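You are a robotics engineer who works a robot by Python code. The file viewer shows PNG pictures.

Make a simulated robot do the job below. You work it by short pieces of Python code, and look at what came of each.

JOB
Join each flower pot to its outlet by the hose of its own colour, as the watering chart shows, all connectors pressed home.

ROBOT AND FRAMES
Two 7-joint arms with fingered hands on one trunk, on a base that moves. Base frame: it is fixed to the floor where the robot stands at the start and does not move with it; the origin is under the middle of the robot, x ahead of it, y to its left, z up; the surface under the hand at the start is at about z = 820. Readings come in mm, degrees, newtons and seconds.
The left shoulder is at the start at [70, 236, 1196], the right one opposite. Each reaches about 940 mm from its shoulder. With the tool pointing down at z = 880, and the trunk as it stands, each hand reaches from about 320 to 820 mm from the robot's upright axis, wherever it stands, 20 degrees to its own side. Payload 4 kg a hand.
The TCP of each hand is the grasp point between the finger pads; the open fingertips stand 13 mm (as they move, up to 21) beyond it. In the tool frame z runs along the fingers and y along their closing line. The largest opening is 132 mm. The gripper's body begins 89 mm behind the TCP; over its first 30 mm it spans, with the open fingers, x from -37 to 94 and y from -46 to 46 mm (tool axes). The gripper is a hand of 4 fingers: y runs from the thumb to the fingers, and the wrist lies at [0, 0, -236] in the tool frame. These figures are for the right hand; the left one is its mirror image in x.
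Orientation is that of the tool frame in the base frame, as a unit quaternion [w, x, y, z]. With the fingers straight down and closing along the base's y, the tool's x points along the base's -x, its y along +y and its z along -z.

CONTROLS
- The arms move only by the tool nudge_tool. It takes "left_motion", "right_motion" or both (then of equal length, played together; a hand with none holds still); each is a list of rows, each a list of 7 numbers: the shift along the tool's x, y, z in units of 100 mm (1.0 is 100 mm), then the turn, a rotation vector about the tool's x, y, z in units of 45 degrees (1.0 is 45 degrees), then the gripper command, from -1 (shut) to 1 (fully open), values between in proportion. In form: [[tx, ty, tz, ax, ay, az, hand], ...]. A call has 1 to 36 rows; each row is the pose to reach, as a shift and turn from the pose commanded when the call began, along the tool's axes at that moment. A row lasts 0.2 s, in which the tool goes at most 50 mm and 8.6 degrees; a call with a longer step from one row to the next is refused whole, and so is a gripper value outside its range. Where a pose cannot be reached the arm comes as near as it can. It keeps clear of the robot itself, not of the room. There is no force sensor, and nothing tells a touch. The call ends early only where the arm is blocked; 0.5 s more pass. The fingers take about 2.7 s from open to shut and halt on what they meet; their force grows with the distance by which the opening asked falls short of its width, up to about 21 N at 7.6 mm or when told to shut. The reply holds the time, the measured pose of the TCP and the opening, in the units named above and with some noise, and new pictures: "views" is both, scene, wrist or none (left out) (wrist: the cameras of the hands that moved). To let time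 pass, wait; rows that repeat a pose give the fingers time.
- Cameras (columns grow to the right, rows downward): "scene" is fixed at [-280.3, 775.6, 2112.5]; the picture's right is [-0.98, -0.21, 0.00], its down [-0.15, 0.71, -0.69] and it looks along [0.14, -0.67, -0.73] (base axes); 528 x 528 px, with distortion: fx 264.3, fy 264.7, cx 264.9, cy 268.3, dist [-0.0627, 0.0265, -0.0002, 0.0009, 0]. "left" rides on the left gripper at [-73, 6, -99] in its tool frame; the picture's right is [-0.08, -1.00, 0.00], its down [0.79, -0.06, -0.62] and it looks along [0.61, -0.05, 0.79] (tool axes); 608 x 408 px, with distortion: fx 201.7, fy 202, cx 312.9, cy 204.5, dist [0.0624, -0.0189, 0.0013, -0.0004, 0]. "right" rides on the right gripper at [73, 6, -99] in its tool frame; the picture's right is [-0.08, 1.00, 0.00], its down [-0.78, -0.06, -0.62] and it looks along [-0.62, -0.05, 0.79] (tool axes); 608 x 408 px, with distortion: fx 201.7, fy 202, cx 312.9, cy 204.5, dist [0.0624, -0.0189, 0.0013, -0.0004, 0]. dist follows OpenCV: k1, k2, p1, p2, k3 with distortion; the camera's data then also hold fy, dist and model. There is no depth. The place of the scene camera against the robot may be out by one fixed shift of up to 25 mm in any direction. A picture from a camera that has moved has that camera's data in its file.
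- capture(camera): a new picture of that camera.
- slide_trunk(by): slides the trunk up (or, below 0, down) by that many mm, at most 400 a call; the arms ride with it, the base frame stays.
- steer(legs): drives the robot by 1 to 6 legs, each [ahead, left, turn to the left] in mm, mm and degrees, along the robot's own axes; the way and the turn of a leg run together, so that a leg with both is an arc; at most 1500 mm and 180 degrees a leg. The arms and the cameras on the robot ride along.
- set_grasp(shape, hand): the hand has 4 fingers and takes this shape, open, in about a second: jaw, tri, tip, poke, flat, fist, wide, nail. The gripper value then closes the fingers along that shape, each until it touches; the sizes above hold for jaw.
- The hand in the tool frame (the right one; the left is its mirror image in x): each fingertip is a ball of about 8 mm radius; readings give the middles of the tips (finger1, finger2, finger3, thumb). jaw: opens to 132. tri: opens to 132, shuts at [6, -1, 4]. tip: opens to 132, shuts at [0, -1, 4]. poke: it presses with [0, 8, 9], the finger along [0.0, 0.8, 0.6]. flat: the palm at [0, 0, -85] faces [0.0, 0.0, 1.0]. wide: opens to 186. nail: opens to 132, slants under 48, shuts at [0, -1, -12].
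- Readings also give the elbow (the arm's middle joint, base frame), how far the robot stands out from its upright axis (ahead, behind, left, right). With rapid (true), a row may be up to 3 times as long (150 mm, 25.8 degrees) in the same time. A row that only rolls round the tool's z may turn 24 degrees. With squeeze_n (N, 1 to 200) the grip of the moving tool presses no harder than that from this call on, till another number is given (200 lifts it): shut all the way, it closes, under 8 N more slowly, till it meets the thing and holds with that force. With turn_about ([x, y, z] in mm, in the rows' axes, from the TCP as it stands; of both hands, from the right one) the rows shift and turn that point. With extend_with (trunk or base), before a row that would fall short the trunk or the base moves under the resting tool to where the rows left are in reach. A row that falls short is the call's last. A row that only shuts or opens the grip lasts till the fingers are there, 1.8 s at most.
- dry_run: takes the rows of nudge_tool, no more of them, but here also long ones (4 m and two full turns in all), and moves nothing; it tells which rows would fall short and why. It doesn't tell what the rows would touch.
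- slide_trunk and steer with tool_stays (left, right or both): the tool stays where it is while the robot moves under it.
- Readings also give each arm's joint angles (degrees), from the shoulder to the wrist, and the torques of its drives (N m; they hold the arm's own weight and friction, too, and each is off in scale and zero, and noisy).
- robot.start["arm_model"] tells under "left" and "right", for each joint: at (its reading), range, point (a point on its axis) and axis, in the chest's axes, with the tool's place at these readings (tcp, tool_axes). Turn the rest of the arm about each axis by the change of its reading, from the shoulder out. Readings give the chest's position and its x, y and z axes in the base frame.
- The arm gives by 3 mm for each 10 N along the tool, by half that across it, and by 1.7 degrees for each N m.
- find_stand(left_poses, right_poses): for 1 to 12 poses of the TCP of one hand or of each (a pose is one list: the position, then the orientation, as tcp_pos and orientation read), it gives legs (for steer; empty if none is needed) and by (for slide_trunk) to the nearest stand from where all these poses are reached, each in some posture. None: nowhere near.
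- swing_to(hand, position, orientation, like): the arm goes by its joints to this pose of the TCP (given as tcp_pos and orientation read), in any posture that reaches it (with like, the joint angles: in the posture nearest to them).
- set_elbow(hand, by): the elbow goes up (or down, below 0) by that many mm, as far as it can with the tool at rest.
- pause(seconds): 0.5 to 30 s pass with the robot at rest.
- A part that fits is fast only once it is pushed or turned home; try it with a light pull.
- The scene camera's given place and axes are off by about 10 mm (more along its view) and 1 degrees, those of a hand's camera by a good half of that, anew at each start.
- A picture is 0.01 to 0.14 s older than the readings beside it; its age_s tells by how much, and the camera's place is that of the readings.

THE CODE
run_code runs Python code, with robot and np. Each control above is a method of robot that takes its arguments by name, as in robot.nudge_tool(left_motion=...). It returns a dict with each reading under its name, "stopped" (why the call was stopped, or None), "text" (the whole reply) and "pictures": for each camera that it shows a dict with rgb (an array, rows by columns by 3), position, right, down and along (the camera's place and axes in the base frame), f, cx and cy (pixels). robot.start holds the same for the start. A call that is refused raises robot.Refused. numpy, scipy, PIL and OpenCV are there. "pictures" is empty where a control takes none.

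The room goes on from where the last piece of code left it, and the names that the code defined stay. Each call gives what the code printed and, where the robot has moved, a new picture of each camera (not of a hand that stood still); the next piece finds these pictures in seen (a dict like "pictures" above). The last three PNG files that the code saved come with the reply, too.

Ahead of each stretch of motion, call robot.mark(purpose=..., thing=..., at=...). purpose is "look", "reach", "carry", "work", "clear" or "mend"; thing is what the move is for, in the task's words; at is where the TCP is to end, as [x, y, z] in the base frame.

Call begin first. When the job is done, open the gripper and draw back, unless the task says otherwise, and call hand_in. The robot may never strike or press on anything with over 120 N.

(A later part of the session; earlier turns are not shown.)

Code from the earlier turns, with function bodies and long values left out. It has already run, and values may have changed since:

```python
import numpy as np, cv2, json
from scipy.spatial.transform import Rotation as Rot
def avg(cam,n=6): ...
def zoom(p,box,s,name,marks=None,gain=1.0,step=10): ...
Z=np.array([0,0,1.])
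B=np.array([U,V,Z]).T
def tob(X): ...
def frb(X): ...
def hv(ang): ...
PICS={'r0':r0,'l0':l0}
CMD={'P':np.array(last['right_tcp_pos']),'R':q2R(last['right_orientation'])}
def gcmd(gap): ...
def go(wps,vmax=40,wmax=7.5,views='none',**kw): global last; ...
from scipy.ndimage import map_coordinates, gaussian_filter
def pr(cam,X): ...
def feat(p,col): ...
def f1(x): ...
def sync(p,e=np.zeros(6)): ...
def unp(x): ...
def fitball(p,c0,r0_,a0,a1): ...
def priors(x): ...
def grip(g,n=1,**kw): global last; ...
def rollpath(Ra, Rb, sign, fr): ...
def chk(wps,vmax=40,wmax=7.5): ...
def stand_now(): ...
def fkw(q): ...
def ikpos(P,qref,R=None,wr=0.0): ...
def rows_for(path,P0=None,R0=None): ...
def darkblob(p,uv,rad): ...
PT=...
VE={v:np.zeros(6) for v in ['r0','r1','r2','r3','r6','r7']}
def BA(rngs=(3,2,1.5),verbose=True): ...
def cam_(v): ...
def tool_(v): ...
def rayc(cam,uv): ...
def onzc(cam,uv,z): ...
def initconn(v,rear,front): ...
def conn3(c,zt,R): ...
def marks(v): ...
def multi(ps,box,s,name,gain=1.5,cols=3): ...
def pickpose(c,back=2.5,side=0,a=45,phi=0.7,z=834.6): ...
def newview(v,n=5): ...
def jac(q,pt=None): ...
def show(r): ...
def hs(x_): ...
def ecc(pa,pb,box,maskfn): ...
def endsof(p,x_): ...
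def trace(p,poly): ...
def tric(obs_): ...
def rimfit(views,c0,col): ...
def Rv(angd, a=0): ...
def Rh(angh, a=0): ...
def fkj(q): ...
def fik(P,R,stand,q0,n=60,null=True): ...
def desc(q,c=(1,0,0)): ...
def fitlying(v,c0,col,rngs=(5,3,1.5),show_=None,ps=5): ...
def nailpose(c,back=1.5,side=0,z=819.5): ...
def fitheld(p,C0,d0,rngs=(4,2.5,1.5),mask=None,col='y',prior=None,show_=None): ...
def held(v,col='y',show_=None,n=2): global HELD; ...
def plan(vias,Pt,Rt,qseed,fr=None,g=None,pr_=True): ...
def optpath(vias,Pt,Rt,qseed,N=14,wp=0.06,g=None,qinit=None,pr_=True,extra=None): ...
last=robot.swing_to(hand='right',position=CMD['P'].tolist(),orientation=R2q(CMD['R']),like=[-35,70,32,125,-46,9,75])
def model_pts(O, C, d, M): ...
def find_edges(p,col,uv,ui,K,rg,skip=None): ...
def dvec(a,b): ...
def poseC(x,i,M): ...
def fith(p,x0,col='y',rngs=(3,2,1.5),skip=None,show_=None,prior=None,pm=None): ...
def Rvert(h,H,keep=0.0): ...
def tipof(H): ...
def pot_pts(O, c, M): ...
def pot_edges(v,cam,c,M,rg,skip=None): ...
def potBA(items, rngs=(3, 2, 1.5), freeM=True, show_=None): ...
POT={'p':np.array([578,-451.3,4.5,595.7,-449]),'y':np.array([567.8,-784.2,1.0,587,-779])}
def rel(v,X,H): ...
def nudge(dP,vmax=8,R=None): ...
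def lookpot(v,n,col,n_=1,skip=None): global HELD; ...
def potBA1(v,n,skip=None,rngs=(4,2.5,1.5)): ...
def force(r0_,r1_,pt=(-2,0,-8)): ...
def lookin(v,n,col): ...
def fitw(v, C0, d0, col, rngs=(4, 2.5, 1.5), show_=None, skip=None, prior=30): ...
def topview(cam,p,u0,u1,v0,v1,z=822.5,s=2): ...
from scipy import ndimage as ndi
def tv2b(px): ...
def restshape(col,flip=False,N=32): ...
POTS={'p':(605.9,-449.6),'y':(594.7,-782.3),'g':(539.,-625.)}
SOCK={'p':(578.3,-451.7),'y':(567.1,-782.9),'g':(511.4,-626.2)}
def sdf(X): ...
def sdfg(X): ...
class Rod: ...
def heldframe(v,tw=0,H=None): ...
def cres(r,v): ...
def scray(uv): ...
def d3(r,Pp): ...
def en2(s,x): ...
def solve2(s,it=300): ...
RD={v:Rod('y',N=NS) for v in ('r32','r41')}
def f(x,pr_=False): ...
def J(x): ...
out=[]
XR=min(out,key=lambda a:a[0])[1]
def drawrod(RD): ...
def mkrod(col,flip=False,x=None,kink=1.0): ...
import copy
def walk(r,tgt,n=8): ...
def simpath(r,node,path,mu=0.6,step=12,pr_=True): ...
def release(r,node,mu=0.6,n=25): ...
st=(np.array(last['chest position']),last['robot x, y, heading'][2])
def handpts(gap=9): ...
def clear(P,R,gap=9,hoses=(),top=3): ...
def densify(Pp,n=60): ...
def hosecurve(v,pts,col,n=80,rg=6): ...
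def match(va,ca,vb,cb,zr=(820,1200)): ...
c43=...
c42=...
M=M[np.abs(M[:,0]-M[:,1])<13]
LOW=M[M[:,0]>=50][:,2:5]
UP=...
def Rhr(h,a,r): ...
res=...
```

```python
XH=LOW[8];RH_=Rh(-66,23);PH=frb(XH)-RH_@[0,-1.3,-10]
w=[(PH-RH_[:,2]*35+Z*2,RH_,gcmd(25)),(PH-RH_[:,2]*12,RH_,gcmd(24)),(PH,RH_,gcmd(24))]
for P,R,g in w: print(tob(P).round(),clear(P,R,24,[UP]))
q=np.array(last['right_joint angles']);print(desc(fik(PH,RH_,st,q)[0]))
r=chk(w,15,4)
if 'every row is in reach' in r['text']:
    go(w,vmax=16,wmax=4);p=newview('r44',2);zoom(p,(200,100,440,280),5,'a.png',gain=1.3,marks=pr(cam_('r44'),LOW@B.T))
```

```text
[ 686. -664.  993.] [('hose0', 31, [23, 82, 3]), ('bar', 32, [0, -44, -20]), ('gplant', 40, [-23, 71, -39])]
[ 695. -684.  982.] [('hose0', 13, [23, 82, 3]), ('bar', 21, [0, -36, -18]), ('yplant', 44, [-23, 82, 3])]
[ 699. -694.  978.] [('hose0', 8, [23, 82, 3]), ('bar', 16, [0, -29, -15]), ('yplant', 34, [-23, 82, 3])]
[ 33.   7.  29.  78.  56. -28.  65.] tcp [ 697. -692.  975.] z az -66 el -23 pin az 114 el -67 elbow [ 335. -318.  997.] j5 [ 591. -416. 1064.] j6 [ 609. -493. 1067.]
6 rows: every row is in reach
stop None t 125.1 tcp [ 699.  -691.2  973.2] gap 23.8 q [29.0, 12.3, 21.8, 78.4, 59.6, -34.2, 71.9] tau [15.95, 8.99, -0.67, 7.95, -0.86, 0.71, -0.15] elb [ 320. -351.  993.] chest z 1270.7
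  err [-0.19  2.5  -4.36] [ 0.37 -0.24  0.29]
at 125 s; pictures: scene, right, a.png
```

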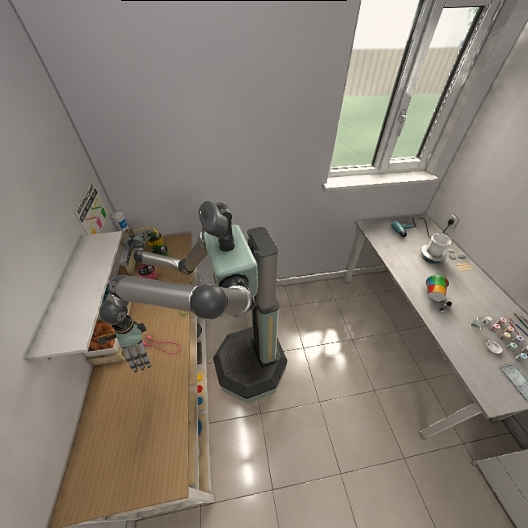

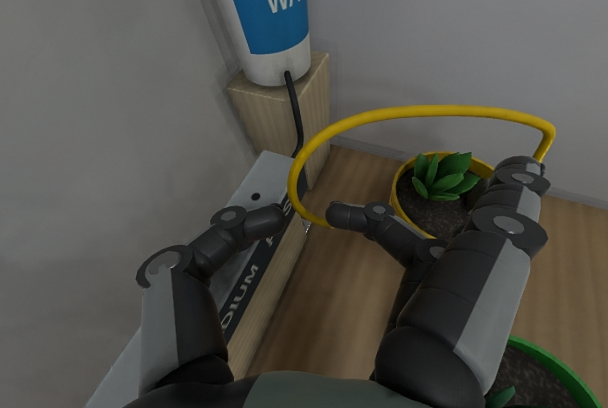

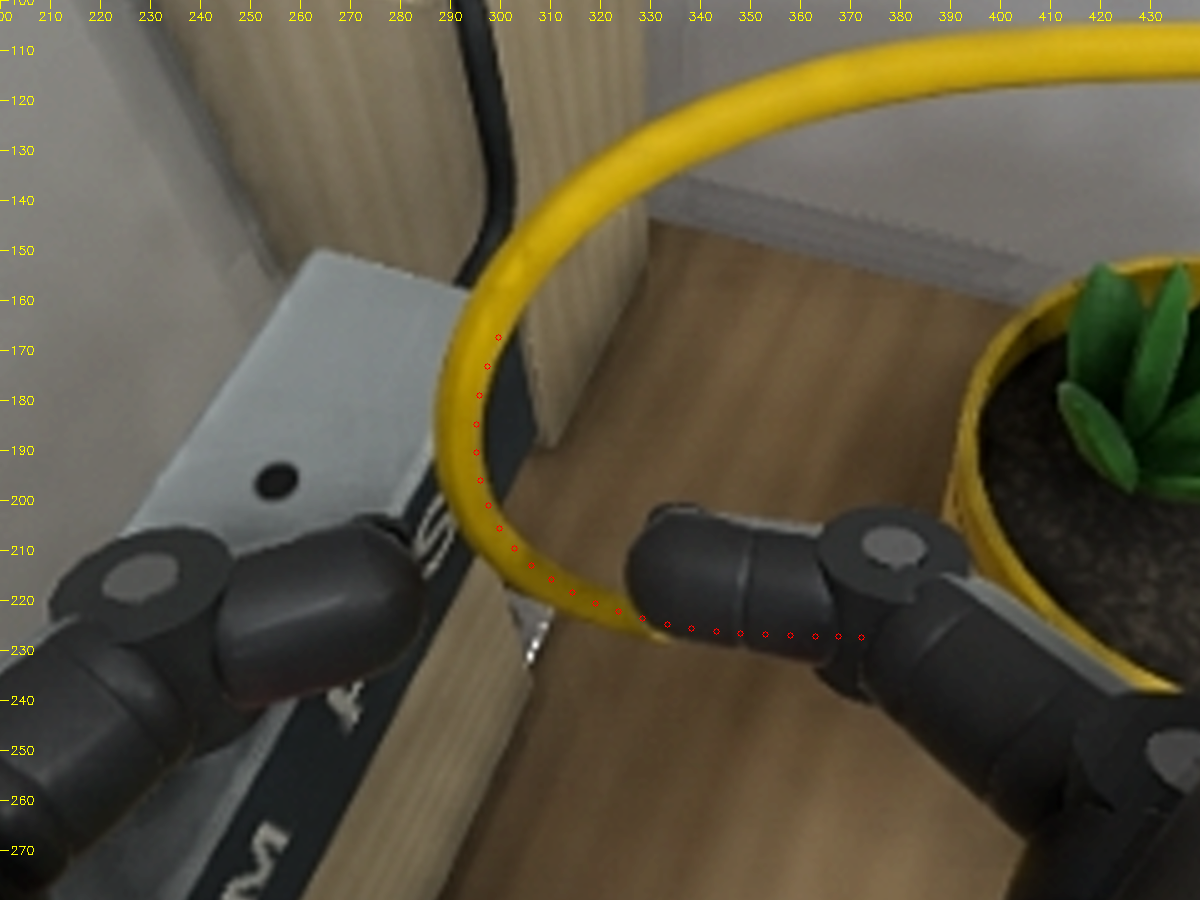

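```python
P,R=tool_('r44');print(((LOW@B.T-P)@R)[4:16].round(1))
c44=hosecurve('r44',[(400,111),(360,116),(325,133),(300,157),(292,185),(297,207),(312,218),(320,221)],'y',n=60,rg=8)
M2=match('r44',c44,'r42',c42);M2=M2[(M2[:,1]>40)&(M2[:,0]>20)];print(np.c_[M2[:,[0,1,5]],(M2[:,2:5]@B.T-P)@R][::2].round(1))
ua=darkblob(PICS['r44'],(255.3,196),7);print(tob(onzc(cam_('r44'),ua,959)),[ (tob(a),b) for a,b in [tric([('r44',ua),('r43',darkblob(PICS['r43'],(259,137),5))])]])
```

```text
[[ 20.   -2.9 -12.2]
 [ 16.2  -3.  -11.8]
 [ 12.2  -2.7 -11.1]
 [  8.2  -2.  -10.2]
 [  4.3  -0.8  -9.2]
 [  0.5   0.8  -8.1]
 [ -3.1   2.8  -6.8]
 [ -6.7   5.2  -5.3]
 [-10.3   7.9  -3.6]
 [-13.9  10.8  -1.6]
 [-17.5  13.9   0.5]
 [-20.7  17.4   2.5]]
[[ 21.   42.4   0.7  48.3  18.6  -5.7]
 [ 23.   43.    0.7  47.3  15.9  -6.5]
 [ 25.   43.6   0.8  46.2  13.3  -7.1]
 [ 27.   44.2   0.9  44.8  10.8  -7.9]
 [ 29.   44.8   0.9  43.2   8.4  -8.5]
 [ 31.   45.4   1.   41.4   6.1  -9.1]
 [ 33.   46.1   1.   39.5   3.9  -9.7]
 [ 35.   46.7   1.   37.2   2.  -10.2]
 [ 37.   47.4   1.   34.6   0.2 -10.7]
 [ 39.   48.1   1.   31.7  -1.4 -11.1]
 [ 41.   49.    1.   28.4  -2.8 -11.4]
 [ 43.   49.9   0.9  24.6  -4.  -11.5]
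 [ 45.   51.    0.8  20.5  -4.7 -11.4]
 [ 47.   52.3   0.7  15.8  -4.9 -10.9]
 [ 49.   53.7   0.6  10.9  -4.3 -10.1]
 [ 51.   55.    0.5   6.2  -3.1  -9.1]
 [ 53.   56.5   0.4   1.4  -1.1  -7.7]
 [ 55.   58.1   0.3  -3.2   1.5  -6.2]
 [ 57.   59.6   0.2  -7.5   4.7  -4.6]
 [ 58.   77.1   0.1 -73.8   1.9  66.1]
 [ 59.   75.6   0.1 -65.3   4.3  55.7]]
[ 742.31 -691.52  959.  ] [(array([ 744.8 , -693.78,  954.37]), [0.6, 0.6])]
at 125 s; pictures: none, as the robot has not moved
```

```python
go([(CMD['P']+RH_[:,2]*2,RH_,gcmd(12))],vmax=4)
grip(-1,squeeze_n=12)
p=newview('r45',1);zoom(p,(250,140,370,260),8,'a.png',gain=1.4)
```

```text
stop None t 125.8 tcp [ 700.  -691.5  972.7] gap 15.9 q [29.2, 12.4, 21.9, 78.0, 59.3, -34.1, 72.1] tau [16.53, 9.6, -0.77, 7.89, -0.74, 0.77, -0.08] elb [ 323. -348.  996.] chest z 1270.7
  err [ 0.01  3.88 -4.08] [ 0.3  -0.17  0.23]
stop None t 126.9 tcp [ 699.9 -691.4  972.7] gap 0.0 q [29.2, 12.4, 21.9, 78.0, 59.3, -34.1, 72.1] tau [17.0, 9.69, -0.42, 7.49, -0.78, 0.75, -0.08] elb [ 323. -348.  996.] chest z 1270.7
[[22.6, 100.6, -10.1], [-0.2, 7.7, -8.5], [-23.6, 97.3, -8.3], [0.3, -11.2, -10.4]]
at 127 s; pictures: scene, right, a.png
```

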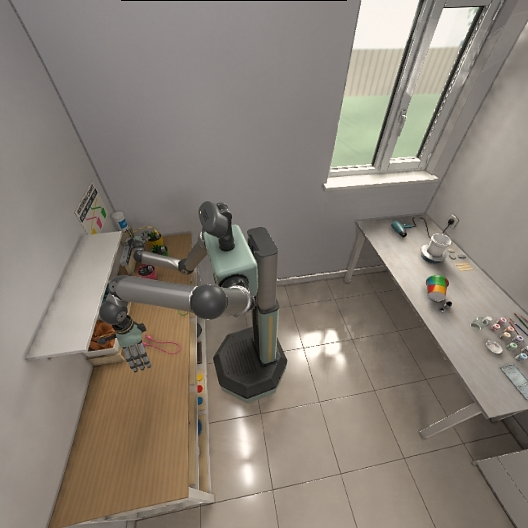

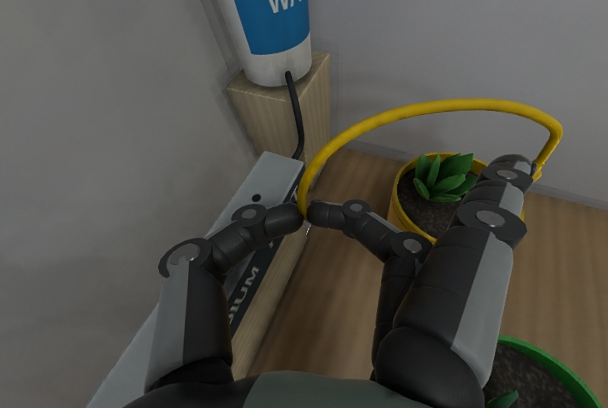

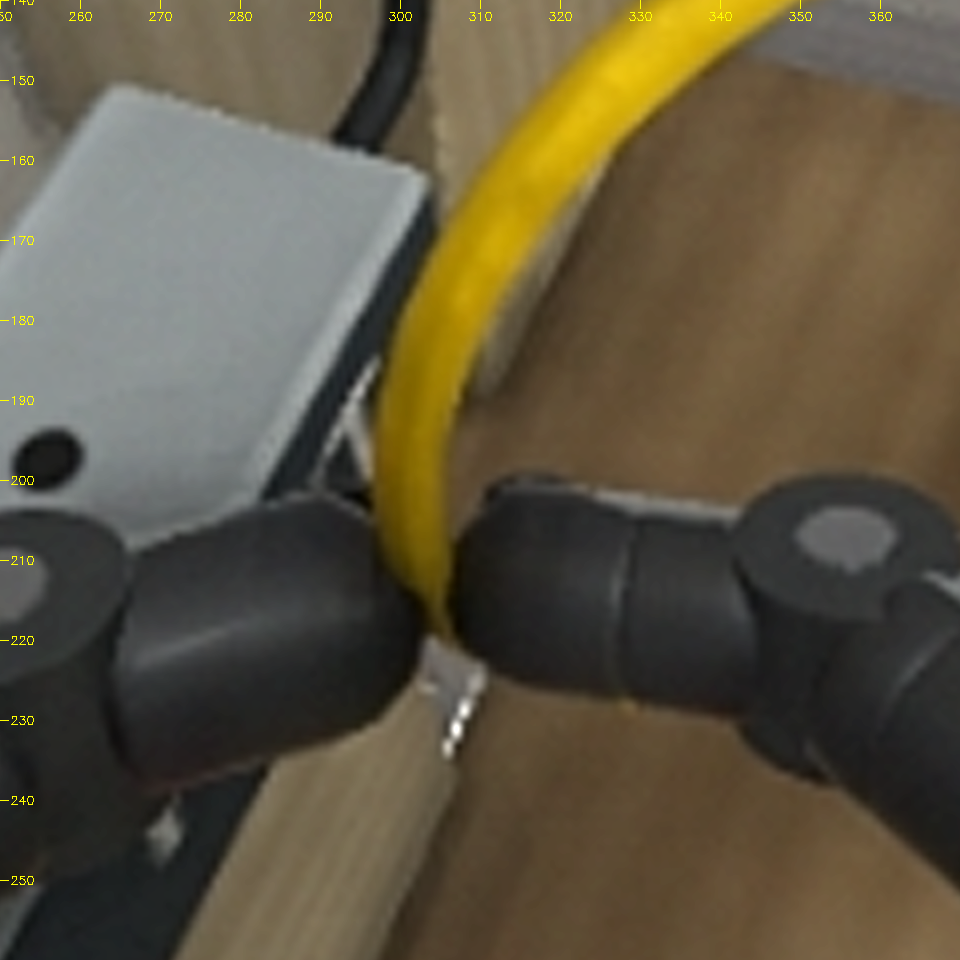

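```python
def simhand(r,poses,nodes=(9,10),mu=0.6,step=12,R0_=None,pr_=True,loc=None):
    P0_,R0_=poses[0];loc=[(frb(r.X[n])-P0_)@R0_ for n in nodes] if loc is None else loc
    for (Pa,Ra),(Pb,Rb) in zip(poses,poses[1:]):
        n=max(1,int(np.linalg.norm(Pb-Pa)/step));w=Rot.from_matrix(Rb@Ra.T).as_rotvec()
        for f_ in np.linspace(0,1,n+1)[1:]:
            P=Pa+(Pb-Pa)*f_;R=Rot.from_rotvec(w*f_).as_matrix()@Ra;r.pins=[(k,tob(P+R@l),np.full(3,.5)) for k,l in zip(nodes,loc)];r.fric(mu,2,80)
        if pr_: print(tob(Pb).round(),'end',r.end().round(),'pin',r.X[-1].round(),'N',r.Fn.sum(1)[[0,4,5]].round(2),'top',r.X[r.X[:,2].argmax()].round())
P45,R45=tool_('r45')
poses=[(P45,R45),(frb((685,-688,1020)),Rh(-62,23)),(frb((640,-690,1050)),Rh(-55,22)),(frb((560,-690,1055)),Rh(-40,22)),(frb((480,-690,1055)),Rh(-22,22)),(frb((440,-690,1050)),Rh(-10,22)),(frb((440,-690,1015)),Rh(-10,22)),(frb((490,-685,990)),Rh(-10,22))]
for x_ in (XR,out[0][1]):
    f(x_);r=copy.deepcopy(RD['r41']);simhand(r,poses);release(r,10)
q=np.array(last['right_joint angles'])
for P,R in poses: q,e,mg,Jp=fik(P,R,st,q);print(desc(q),round(e,1),round(mg),clear(P,R,3,top=1))
```

```text
[ 685. -688. 1020.] end [ 648. -694.  844.   51.  -74.] pin [ 651. -689.  825.] N [0. 0. 0.] top [ 652. -698. 1068.]
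[ 640. -690. 1050.] end [ 607. -702.  873.   71.  -74.] pin [ 609. -697.  854.] N [0. 0. 0.] top [ 614. -708. 1096.]
[ 560. -690. 1055.] end [ 541. -712.  879.  128.  -74.] pin [ 538. -708.  860.] N [0. 0. 0.] top [ 563. -707. 1101.]
[ 480. -690. 1055.] end [ 462. -707.  876.  154.  -71.] pin [ 457. -704.  857.] N [0. 0. 0.] top [ 498. -708. 1092.]
[ 440. -690. 1050.] end [ 414. -704.  869.  158.  -69.] pin [ 408. -701.  851.] N [0. 0. 0.] top [ 445. -700. 1078.]
[ 440. -690. 1015.] end [ 421. -726.  840.  176.  -66.] pin [ 413. -725.  822.] N [0.78 0.   0.  ] top [ 459. -705. 1057.]
[ 490. -685.  990.] end [ 428. -730.  834.  165.  -38.] pin [ 413. -726.  822.] N [1.26 0.   0.  ] top [ 508. -705. 1053.]
released: end [ 430. -723.  833. -172.  -34.] pin [ 414. -726.  822.] N [0.95 0.   0.21]
[ 685. -688. 1020.] end [ 636. -706.  849.   64.  -84.] pin [ 637. -704.  829.] N [0. 0. 0.] top [ 654. -701. 1070.]
[ 640. -690. 1050.] end [ 599. -715.  878.   74.  -84.] pin [ 599. -713.  859.] N [0. 0. 0.] top [ 612. -708. 1098.]
[ 560. -690. 1055.] end [ 538. -729.  884.   92.  -84.] pin [ 538. -727.  864.] N [0. 0. 0.] top [ 541. -713. 1104.]
[ 480. -690. 1055.] end [ 474. -715.  879.  129.  -81.] pin [ 472. -712.  859.] N [0. 0. 0.] top [ 484. -724. 1094.]
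[ 440. -690. 1050.] end [ 430. -704.  870.  142.  -77.] pin [ 427. -701.  851.] N [0. 0. 0.] top [ 441. -710. 1081.]
[ 440. -690. 1015.] end [ 450. -723.  842.  147.  -83.] pin [ 448. -722.  822.] N [0.64 0.   0.  ] top [ 449. -720. 1060.]
[ 490. -685.  990.] end [ 457. -730.  836.  141.  -53.] pin [ 448. -722.  821.] N [2.48 0.   0.  ] top [ 489. -720. 1055.]
released: end [ 462. -719.  836. -165.  -45.] pin [ 449. -723.  822.] N [1.   0.   0.37]
[ 32.   8.  29.  78.  56. -29.  67.] tcp [ 699. -691.  970.] z az -66 el -23 pin az 114 el -67 elbow [ 334. -321.  995.] j5 [ 591. -417. 1059.] j6 [ 610. -493. 1063.] 0.0 28 [('bar', 12, [0, -33, -20])]
[ 31.   7.  29.  89.  57. -35.  57.] tcp [ 684. -687. 1017.] z az -62 el -23 pin az 118 el -67 elbow [ 329. -317.  991.] j5 [ 569. -418. 1100.] j6 [ 583. -494. 1109.] 0.0 27 [('shelf', 51, [0, 0, -275])]
[ 20.  11.  28. 105.  55. -49.  57.] tcp [ 640. -689. 1047.] z az -55 el -22 pin az 125 el -68 elbow [ 276. -352.  963.] j5 [ 503. -436. 1108.] j6 [ 514. -509. 1136.] 0.0 29 [('yplant', 89, [-23, 82, 3])]
[  5.   6.  55. 123. -10. -63.  96.] tcp [ 560. -689. 1052.] z az -40 el -22 pin az 140 el -68 elbow [ 178. -350.  931.] j5 [ 342. -515. 1090.] j6 [ 392. -548. 1141.] 0.0 21 [('gplant', 100, [0, -33, -20])]
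[-20.  19.  77. 125. -64. -34. 150.] tcp [ 480. -689. 1052.] z az -22 el -22 pin az 158 el -68 elbow [  45. -457.  970.] j5 [ 199. -616. 1146.] j6 [ 277. -606. 1142.] 0.0 19 [('rwall', 90, [23, 100, -10])]
[-33.  21.  84. 120. -66. -12. 148.] tcp [ 440. -688. 1047.] z az -10 el -22 pin az 170 el -68 elbow [ -15. -479. 1006.] j5 [ 148. -651. 1158.] j6 [ 224. -650. 1137.] 0.0 18 [('rwall', 84, [23, 100, -10])]
[-31.  18.  81. 118. -64. -12. 141.] tcp [ 439. -689. 1012.] z az -10 el -22 pin az 170 el -68 elbow [ -13. -458.  992.] j5 [ 148. -650. 1121.] j6 [ 224. -650. 1102.] 0.0 20 [('rwall', 84, [23, 100, -10])]
[-23.  18.  74. 113. -61. -18. 135.] tcp [ 489. -684.  987.] z az -10 el -22 pin az 170 el -68 elbow [  30. -454.  973.] j5 [ 196. -649. 1089.] j6 [ 274. -645. 1077.] 0.0 23 [('gsock', 68, [0, -33, -20])]
at 127 s; pictures: none, as the robot has not moved
```

```python
w=[(frb((688,-689,1015)),Rh(-63,23),-1),(frb((645,-690,1050)),Rh(-56,25),-1),(frb((560,-690,1058)),Rh(-44,29),-1),(frb((462,-698,1052)),Rh(-28,33),-1)]
r=chk(w,20,4)
if 'every row is in reach' in r['text']:
    robot.mark(purpose='carry',thing='free end of the yellow hose',at=frb((462,-698,1010)).round().tolist())
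    go(w,vmax=18,wmax=4);p=newview('r46',1);zoom(p,(0,0,608,408),2,'a.png',gain=1.3,step=20)
```

```text
14 rows: every row is in reach
stop None t 131.2 tcp [ 459.9 -696.4 1052.4] gap 0.0 q [48.2, 1.1, 87.9, 129.2, 8.4, -99.4, 18.0] tau [11.8, 8.15, -7.13, 3.86, -0.91, 0.15, -0.04] elb [ 382. -290. 1040.] chest z 1272.5
  err [-2.12  1.62  0.4 ] [ 0.22 -0.25  0.2 ]
at 131 s; pictures: scene, right, a.png
```

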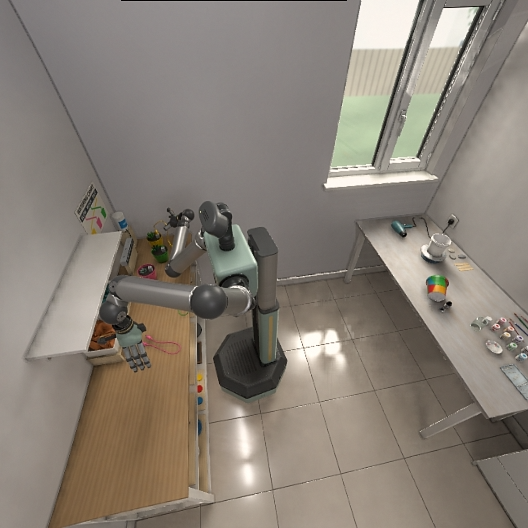

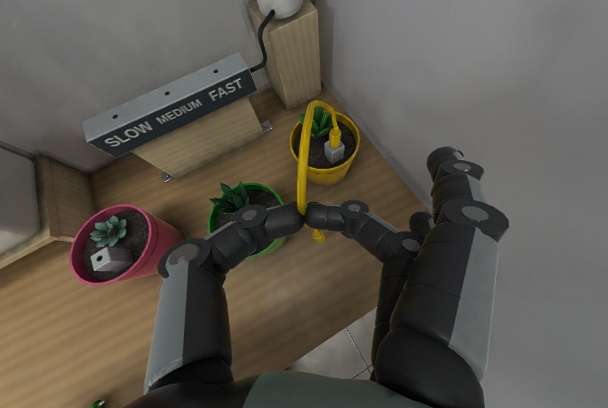

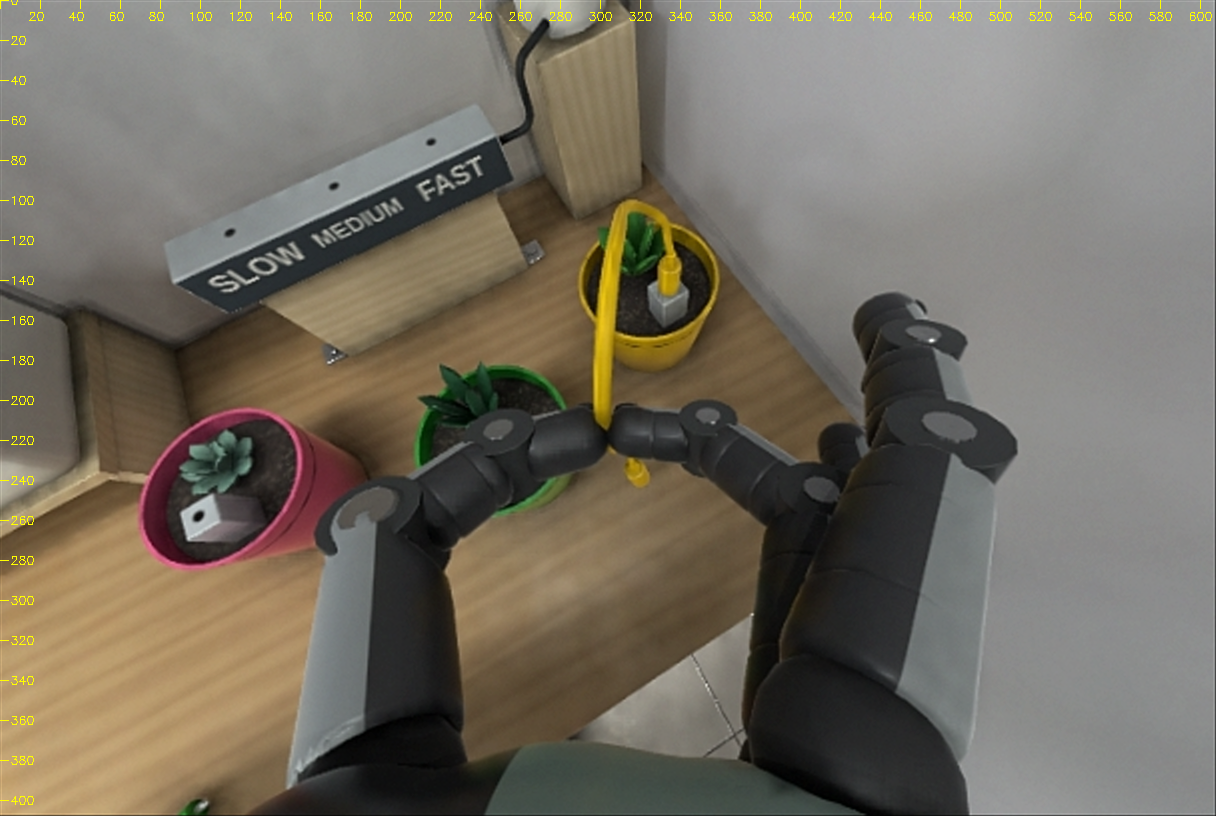

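```python
p=newview('r46',2);c=cam_('r46');print(tob(c[0]))
zoom(p,(295,210,345,260),16,'a.png',gain=1.6,step=5)
s46=avg('scene',2);zoom(s46,(135,205,205,275),12,'b.png',gain=1.5,step=5)
o,d=rayc(c,(319,236.5))
for z in (840,860,880,900): X=o+d*(z-o[2])/d[2];print(tob(X).round(),np.linalg.norm(X-o).round(),14.3*202/np.linalg.norm(X-o))
```

```text
[ 417.77 -687.84 1172.34]
[ 476. -703.  840.] 338.0 8.555115154193064
[ 472. -702.  860.] 317.0 9.102915129134361
[ 469. -701.  880.] 297.0 9.725667770688121
[ 465. -700.  900.] 277.0 10.439885841856032
at 131 s; pictures: a.png, b.png
```

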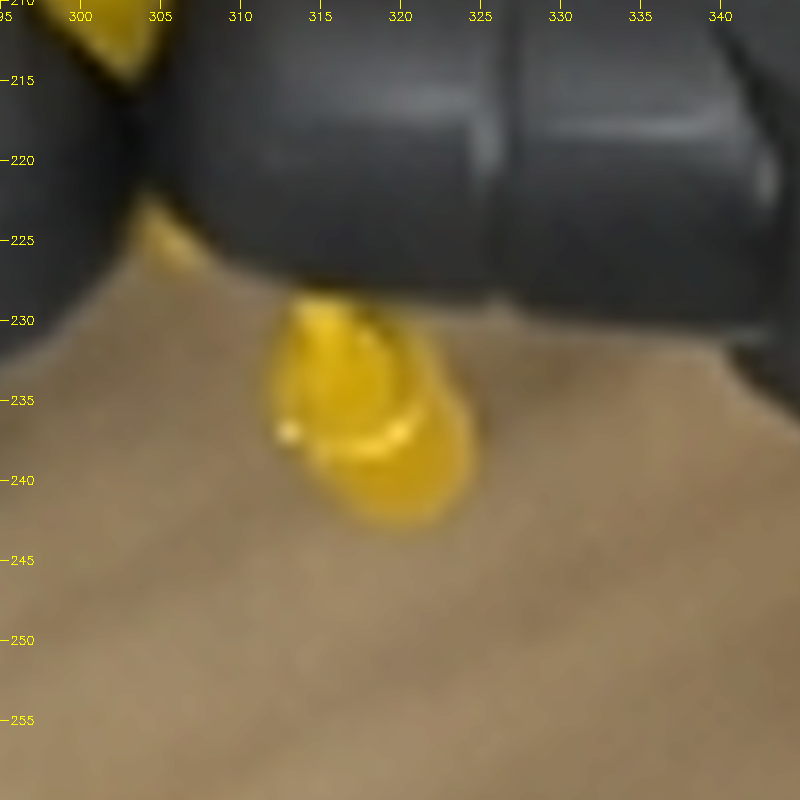

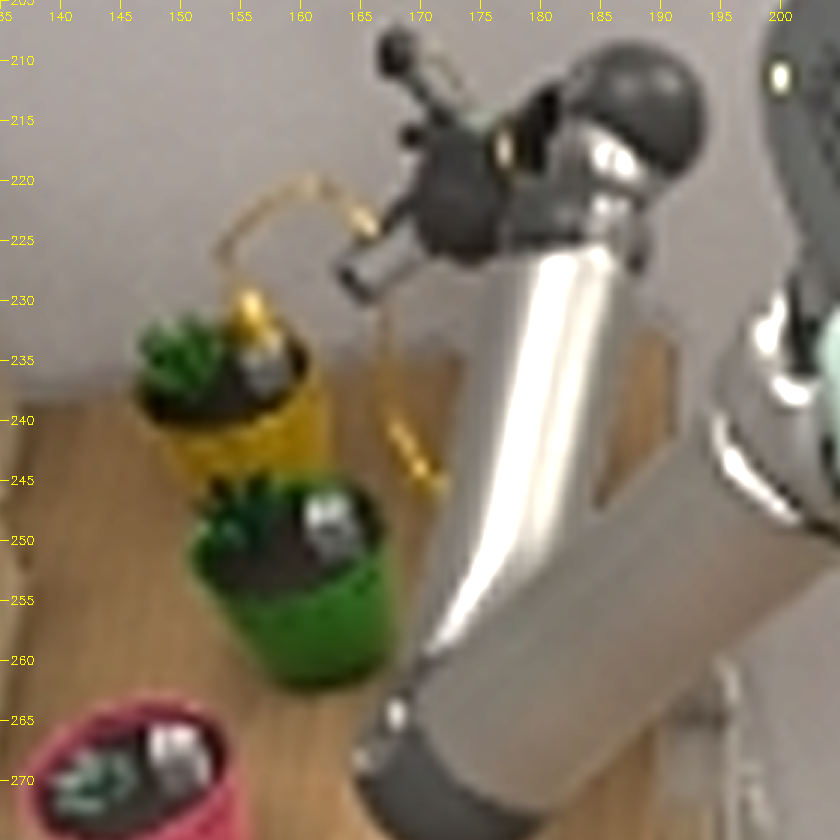

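```python
w=[(frb((454,-730,1038)),Rh(-24,35),-1),(frb((452,-738,1015)),Rh(-22,36),-1),(frb((454,-738,995)),Rh(-22,36),-1),(frb((485,-725,972)),Rh(-22,36),-1)]
for P,R,g in w: print(clear(P,R,3))
r=chk(w,14,4)
if 'every row is in reach' in r['text']:
    robot.mark(purpose='carry',thing='free end of the yellow hose',at=frb((485,-725,972)).round().tolist())
    go(w,vmax=14,wmax=4);p=newview('r47',1);zoom(p,(0,0,608,408),2,'a.png',gain=1.3,step=20)
```

```text
[('rwall', 49, [23, 100, -10]), ('gsock', 136, [0, -33, -20]), ('gplant', 138, [0, -33, -20])]
[('rwall', 39, [23, 100, -10]), ('gpot', 120, [0, -33, -20]), ('gsock', 122, [0, -33, -20])]
[('rwall', 39, [23, 100, -10]), ('gpot', 102, [0, -33, -20]), ('gsock', 106, [0, -33, -20])]
[('rwall', 52, [23, 100, -10]), ('gsock', 70, [0, -39, -28]), ('gpot', 71, [0, -33, -20])]
9 rows: every row is in reach
stop None t 133.7 tcp [ 483.4 -725.6  967.9] gap 0.0 q [52.2, 5.0, 97.5, 114.8, 7.4, -94.4, 4.6] tau [11.54, 8.49, -8.31, 5.19, -1.03, -0.05, -0.02] elb [ 394. -313. 1057.] chest z 1272.5
  err [-1.6  -0.62 -4.1 ] [ 0.07 -0.2   0.09]
at 134 s; pictures: scene, right, a.png
```

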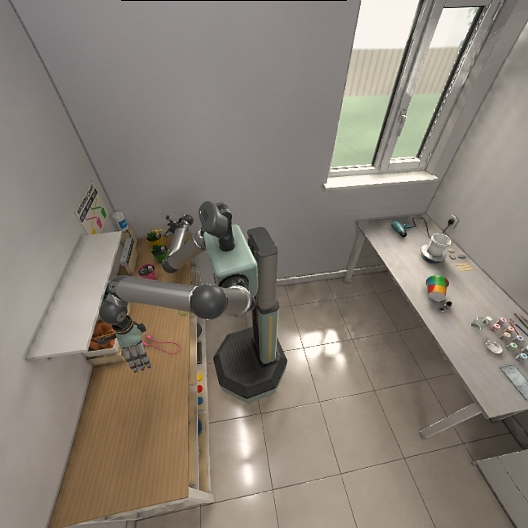

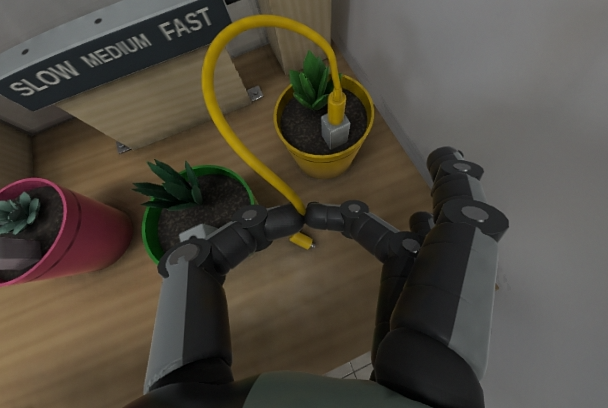

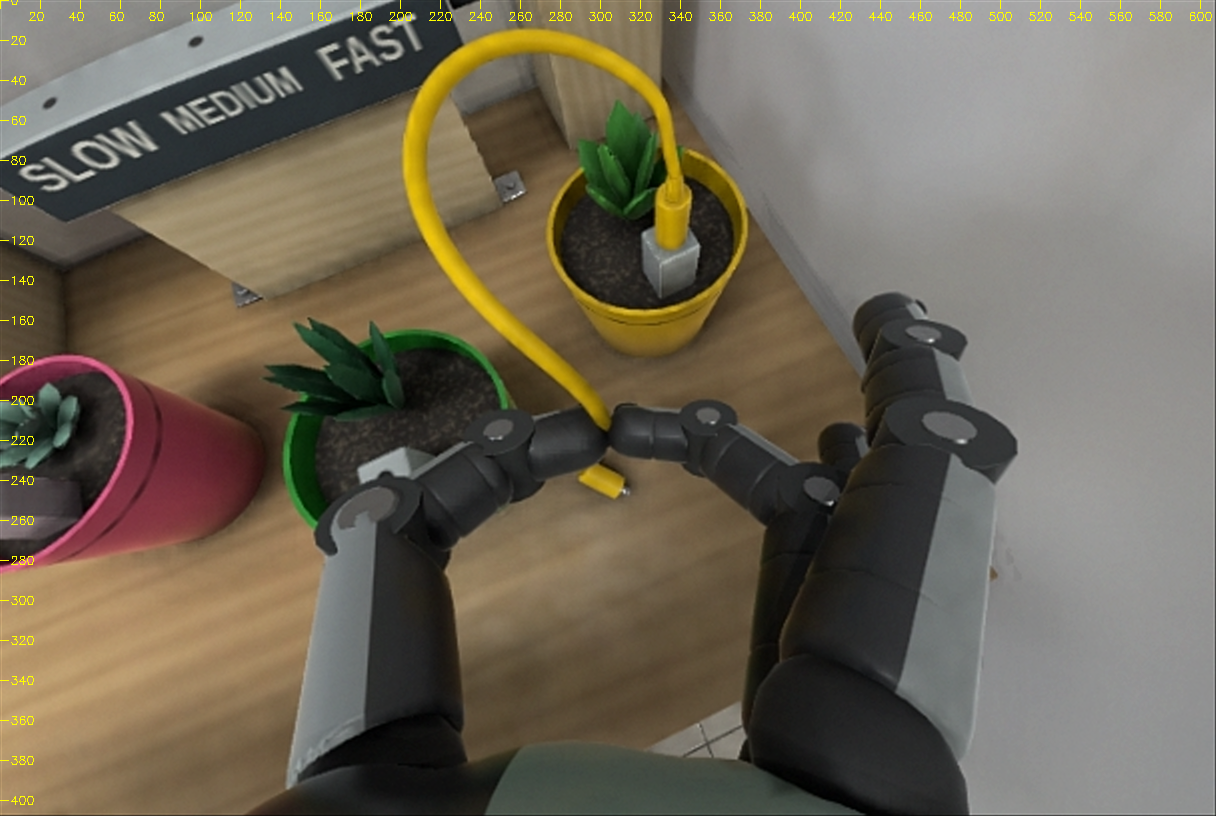

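```python
c=cam_('r47');print(tob(onzc(c,(313,246),822.5)),tob(onzc(c,(302,241),832)))
pin=tob(onzc(c,(313,246),822.5))
if pin[0]<490:
    robot.mark(purpose='clear',thing='yellow hose',at=frb((440,-722,965)).round().tolist())
    grip(gcmd(30),squeeze_n=200)
    go([(frb((462,-720,972)),Rh(-20,40),gcmd(34)),(frb((440,-722,955)),Rh(-15,48),gcmd(36))],vmax=16,wmax=4)
    p=newview('r48',1);zoom(p,(0,0,608,408),2,'a.png',gain=1.3,step=20)
```

```text
[ 472.17 -713.54  822.5 ] [ 482.78 -703.54  832.  ]
stop None t 135.4 tcp [ 483.3 -723.8  969.9] gap 29.0 q [52.1, 4.9, 97.3, 114.9, 7.4, -94.5, 4.7] tau [12.2, 7.8, -8.2, 5.19, -1.0, 0.17, -0.1] elb [ 392. -312. 1059.] chest z 1272.5
[[23.2, 102.0, -12.2], [-0.3, 23.0, -11.0], [-22.4, 102.6, -12.2], [-0.2, -25.0, -13.1]]
stop None t 136.7 tcp [ 440.3 -721.5  951.9] gap 34.4 q [38.4, 9.6, 91.5, 112.9, 5.0, -106.3, 12.9] tau [9.09, 10.33, -5.89, 5.03, -0.89, 0.04, -0.16] elb [ 342. -350. 1010.] chest z 1273.6
  err [ 0.31  0.53 -3.1 ] [-0.09 -0.31  0.21]
at 137 s; pictures: scene, right, a.png
```

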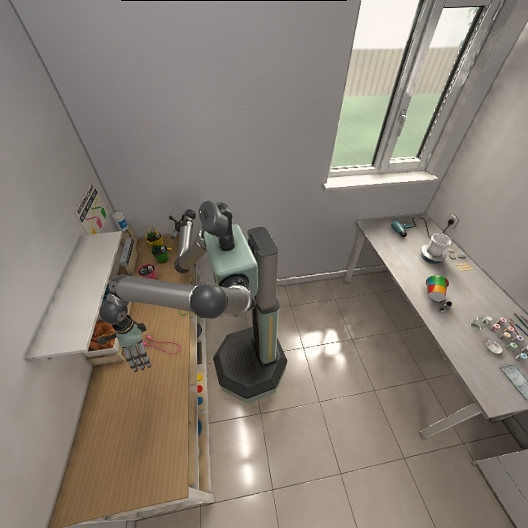

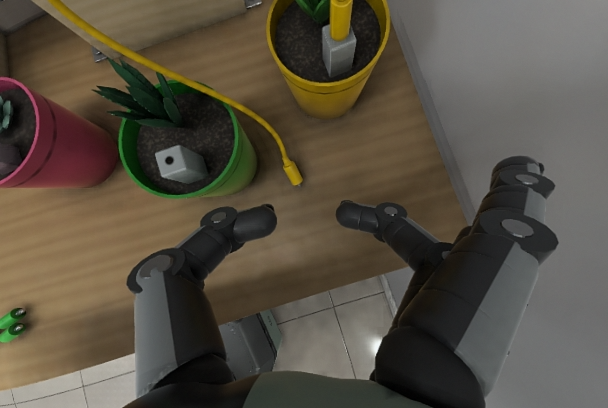

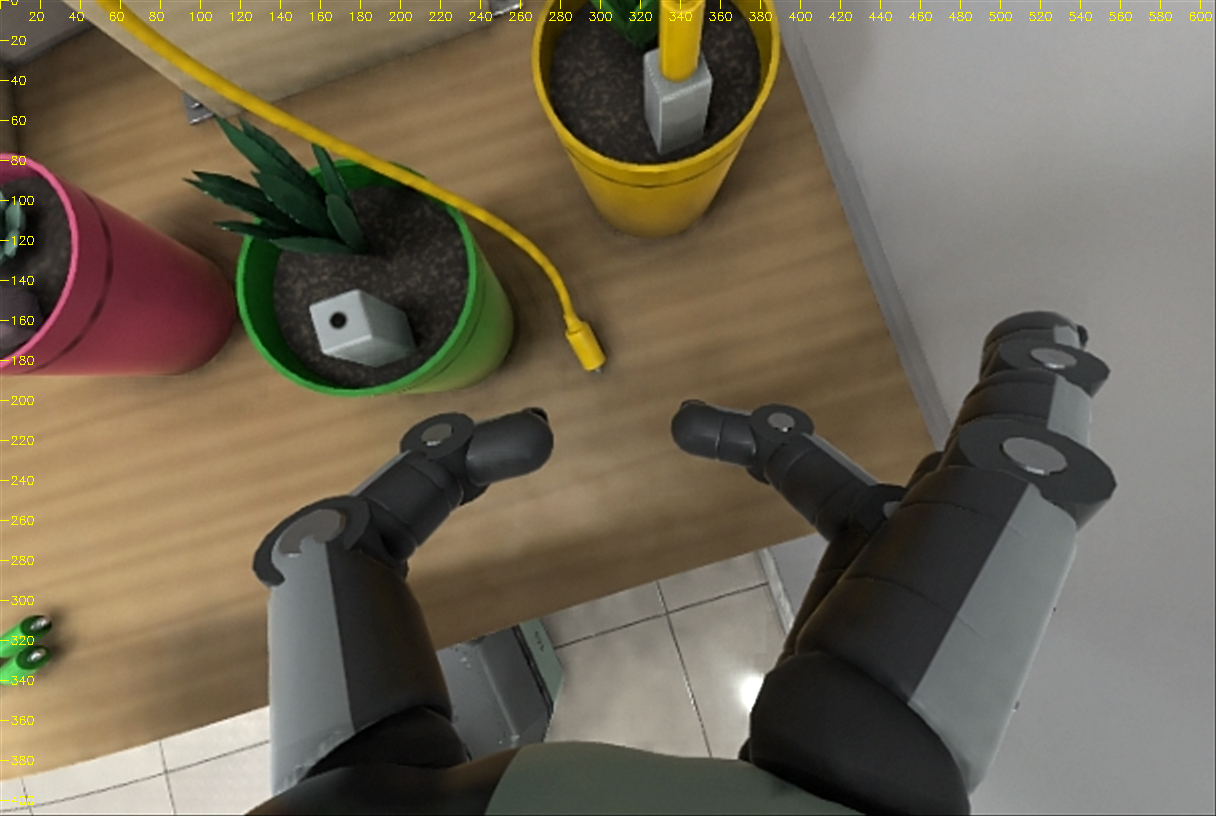

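```python
p=newview('r48',4);c=cam_('r48')
tip=tob(onzc(c,(298.5,184.5),822.5));print(tip)
for el in (-30,-45,-60):
    d=np.array([np.cos(np.radians(187))*np.cos(np.radians(el)),np.sin(np.radians(187))*np.cos(np.radians(el)),np.sin(np.radians(el))]);x=fitw('r48',tip-d*19.7,(187,el),'y',rngs=(3,2,1.5))
x48=fitw('r48',x[:3],x[3:],'y',rngs=(2,1.5),show_='a.png')
POT['g']=np.array([511.4,-626.2,2.,539,-625.])
print(tob(onzc(c,darkblob(p,(169.3,160),6),924.1)))
potBA([('r48','g',lambda uv,K:(uv[:,1]<125)&(K==2)),('r48','y',None)],freeM=False,show_={'r48':'b.png'})
```

```text
[ 479.29 -711.05  822.5 ]
free [ 493.47 -709.14  832.76  189.5   -47.05] sd [0.56 0.22 2.14 0.69 1.48] [28 13  8  7  6  8] rms 1.08
free [ 493.4  -709.16  833.01  189.39  -47.12] sd [0.55 0.21 2.12 0.7  1.47] [28 13  8  7  6  8] rms 1.08
free [ 492.44 -709.43  833.36  188.29  -54.68] sd [0.6  0.22 2.29 0.82 1.38] [27 13  6  6  6  1] rms 0.82
free [ 492.42 -709.46  834.44  188.59  -53.39] sd [0.59 0.21 2.2  0.76 1.4 ] [27 13  8  6  6  0] rms 0.80
[ 509.8  -626.71  924.1 ]
{'a': (20.92, 0.0), 'zs': (924.13, 0.0), 'Ri': (51.62, 0.0), 'zr': (904.48, 0.0), 'ou': (-17.5, 0.0), 'ov': (-2.0, 0.0), 'rh': (3.28, 0.0)} rms 0.77
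{'g': array([ 510.13, -626.28,    1.92,  537.96, -625.73]), 'y': array([ 550.13, -783.39,  -22.34,  591.42, -784.1 ])}
{'r48': array([ 0.01,  0.  ,  0.89,  0.16, -0.05,  0.  ])} [52, 12]
at 137 s; pictures: a.png, b.png
```

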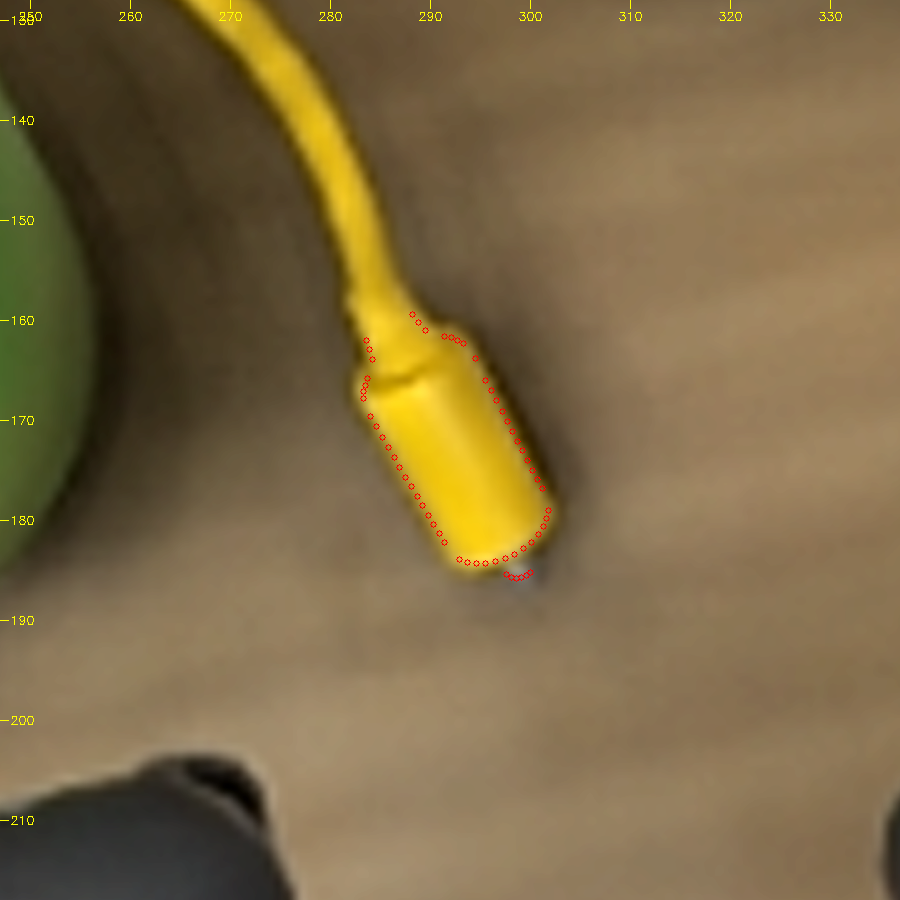

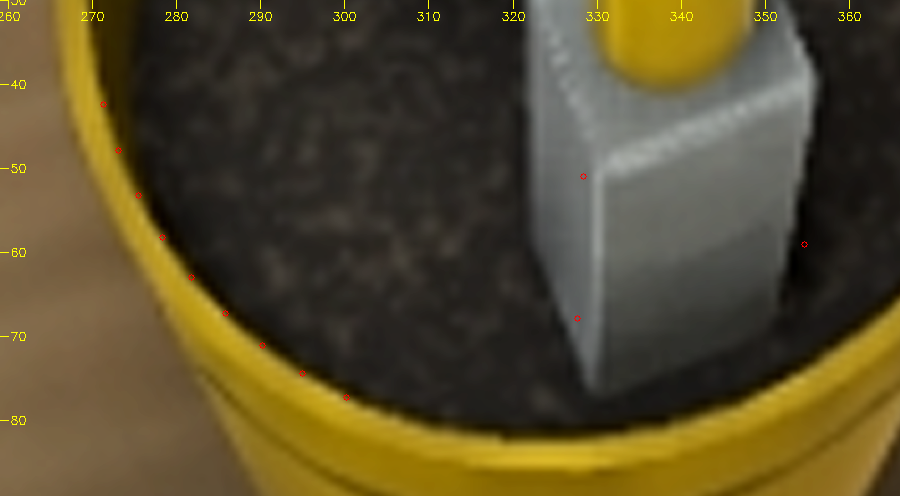

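```python
POT['y']=np.array([567.11,-782.93,1.19,594.67,-782.32]);VE['r48']=np.zeros(6);POT['g']=np.array([510.1,-626.5,1.9,538,-625.7]);POTS['g']=(538,-625.7);SOCK['g']=(510.1,-626.5)
def wdir(az,el): return hv(az)*np.cos(np.radians(el))+Z*np.sin(np.radians(el))
def airpose(x,psi,dp=0,loc=(-4.5,-1.3,-10.5)):
    R=Rh(x[3]-180,90+x[4]+dp)@Rot.from_euler('x',psi,degrees=True).as_matrix();return frb(x[:3])-R@np.array(loc),R
xg=np.array([492.6,-709.4,837.5,188.8,-50])
q=np.array(last['right_joint angles'])
for psi in (-30,-20,-10,0,10,20,30):
    P,R=airpose(xg,psi,4);qq,e,mg,Jp=fik(P,R,st,q);print(psi,clear(P,R,30,top=4));print('   ',desc(qq),round(e,1),round(mg))
```

```text
-30 [('gpot', -1, [0, -54, -37]), ('bench', 1, [0, -46, -20]), ('gsock', 27, [0, -51, -65]), ('ypot', 34, [23, 82, 3])]
    [ 43.  -3. 110. 102. -34. -67.  17.] tcp [ 500. -713.  835.] z az -30 el -37 pin az -171 el -46 elbow [ 350. -271. 1013.] j5 [ 317. -546.  957.] j6 [ 337. -619.  978.] 0.0 20
-20 [('gpot', 5, [0, -50, -28]), ('bench', 6, [0, -46, -20]), ('ypot', 26, [23, 82, 3]), ('gsock', 27, [0, -58, -45])]
    [ 54.   6. 108.  99.  19. -82. -38.] tcp [ 501. -712.  834.] z az -18 el -41 pin az -171 el -46 elbow [ 398. -313. 1063.] j5 [ 362. -589. 1016.] j6 [ 331. -656.  989.] 0.0 29
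-10 [('bench', -3, [-23, 82, 3]), ('gpot', 9, [0, -46, -20]), ('ypot', 17, [23, 82, 3]), ('gsock', 28, [0, -58, -45])]
    [ 45.  10.  99.  93.  27. -92. -36.] tcp [ 501. -710.  834.] z az -5 el -43 pin az -171 el -46 elbow [ 366. -345. 1031.] j5 [ 362. -627. 1019.] j6 [ 330. -695.  996.] 0.0 23
0 [('bench', -13, [-23, 82, 3]), ('ypot', 8, [23, 82, 3]), ('gpot', 14, [0, -46, -20]), ('ysock', 31, [23, 82, 3])]
    [  40.   15.   96.   85.   24. -101.  -29.] tcp [ 501. -708.  834.] z az 9 el -44 pin az -171 el -46 elbow [ 345. -380. 1020.] j5 [ 359. -662. 1014.] j6 [ 333. -734.  998.] 0.0 14
10 [('bench', -23, [-23, 82, 3]), ('ypot', 0, [23, 82, 3]), ('gpot', 19, [0, -46, -20]), ('ysock', 29, [23, 89, -20])]
    [  37.   21.   95.   76.   19. -108.  -24.] tcp [ 501. -706.  834.] z az 23 el -43 pin az -171 el -46 elbow [ 332. -417. 1023.] j5 [ 360. -697. 1009.] j6 [ 342. -772.  996.] 0.0 7
20 [('bench', -32, [-23, 82, 3]), ('ypot', -6, [23, 82, 3]), ('rwall', 8, [0, 0, -275]), ('gpot', 24, [0, -46, -20])]
    [  36.   28.   95.   64.   17. -112.  -21.] tcp [ 500. -704.  834.] z az 36 el -41 pin az -171 el -46 elbow [ 319. -456. 1035.] j5 [ 366. -732. 1004.] j6 [ 355. -809.  988.] 0.0 3
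30 [('bench', -41, [-23, 82, 3]), ('rwall', -31, [0, 0, -275]), ('ypot', -14, [23, 100, -10]), ('ysock', 29, [23, 64, -46])]
    [  34.   37.   92.   47.   21. -115.  -25.] tcp [ 500. -703.  834.] z az 48 el -37 pin az -171 el -46 elbow [ 303. -502. 1058.] j5 [ 380. -768. 1001.] j6 [ 373. -842.  977.] 0.0 0
at 137 s; pictures: none, as the robot has not moved
```

```python
PG,RG_=airpose(xg,-16,4)
w=[(frb((452,-712,905)),RG_,gcmd(30)),(PG-RG_[:,2]*30,RG_,gcmd(26))]
for P,R,g in w+[(PG-RG_[:,2]*15,RG_,0),(PG,RG_,0)]: print(tob(P).round(),clear(P,R,26))
r=chk(w,20,4)
if 'every row is in reach' in r['text']:
    robot.mark(purpose='reach',thing='free connector of the yellow hose',at=PG.round().tolist())
    go(w,vmax=20,wmax=4);p=newview('r49',3)
    x49=fitw('r49',xg[:3],xg[3:],'y',rngs=(6,4,2.5,1.5),show_='a.png')
```

```text
[ 452. -712.  905.] [('gpot', 41, [0, -44, -20]), ('gsock', 57, [0, -44, -20]), ('rwall', 61, [-23, 100, -10])]
[ 481. -707.  854.] [('gpot', 20, [0, -44, -20]), ('bench', 23, [-23, 82, 3]), ('gsock', 34, [0, -49, -28])]
[ 492. -709.  844.] [('bench', 13, [-23, 82, 3]), ('gpot', 14, [0, -44, -20]), ('gsock', 30, [0, -53, -37])]
[ 503. -712.  834.] [('bench', 3, [-23, 82, 3]), ('gpot', 8, [0, -49, -28]), ('ypot', 22, [23, 82, 3])]
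8 rows: every row is in reach
stop None t 138.8 tcp [ 483.7 -707.8  850.7] gap 25.3 q [49.8, 6.2, 108.6, 102.2, -1.5, -91.2, -16.9] tau [10.87, 8.15, -7.79, 4.92, -1.02, 0.01, -0.09] elb [ 382. -321. 1044.] chest z 1273.6
  err [ 2.24 -0.83 -3.31] [ 0.3  -0.13  0.08]
free [ 493.53 -709.32  835.72  188.67  -38.87] sd [0.12 0.08 0.6  0.3  0.56] [28 13  8  7  6  9] rms 0.59
at 139 s; pictures: scene, right, a.png
```

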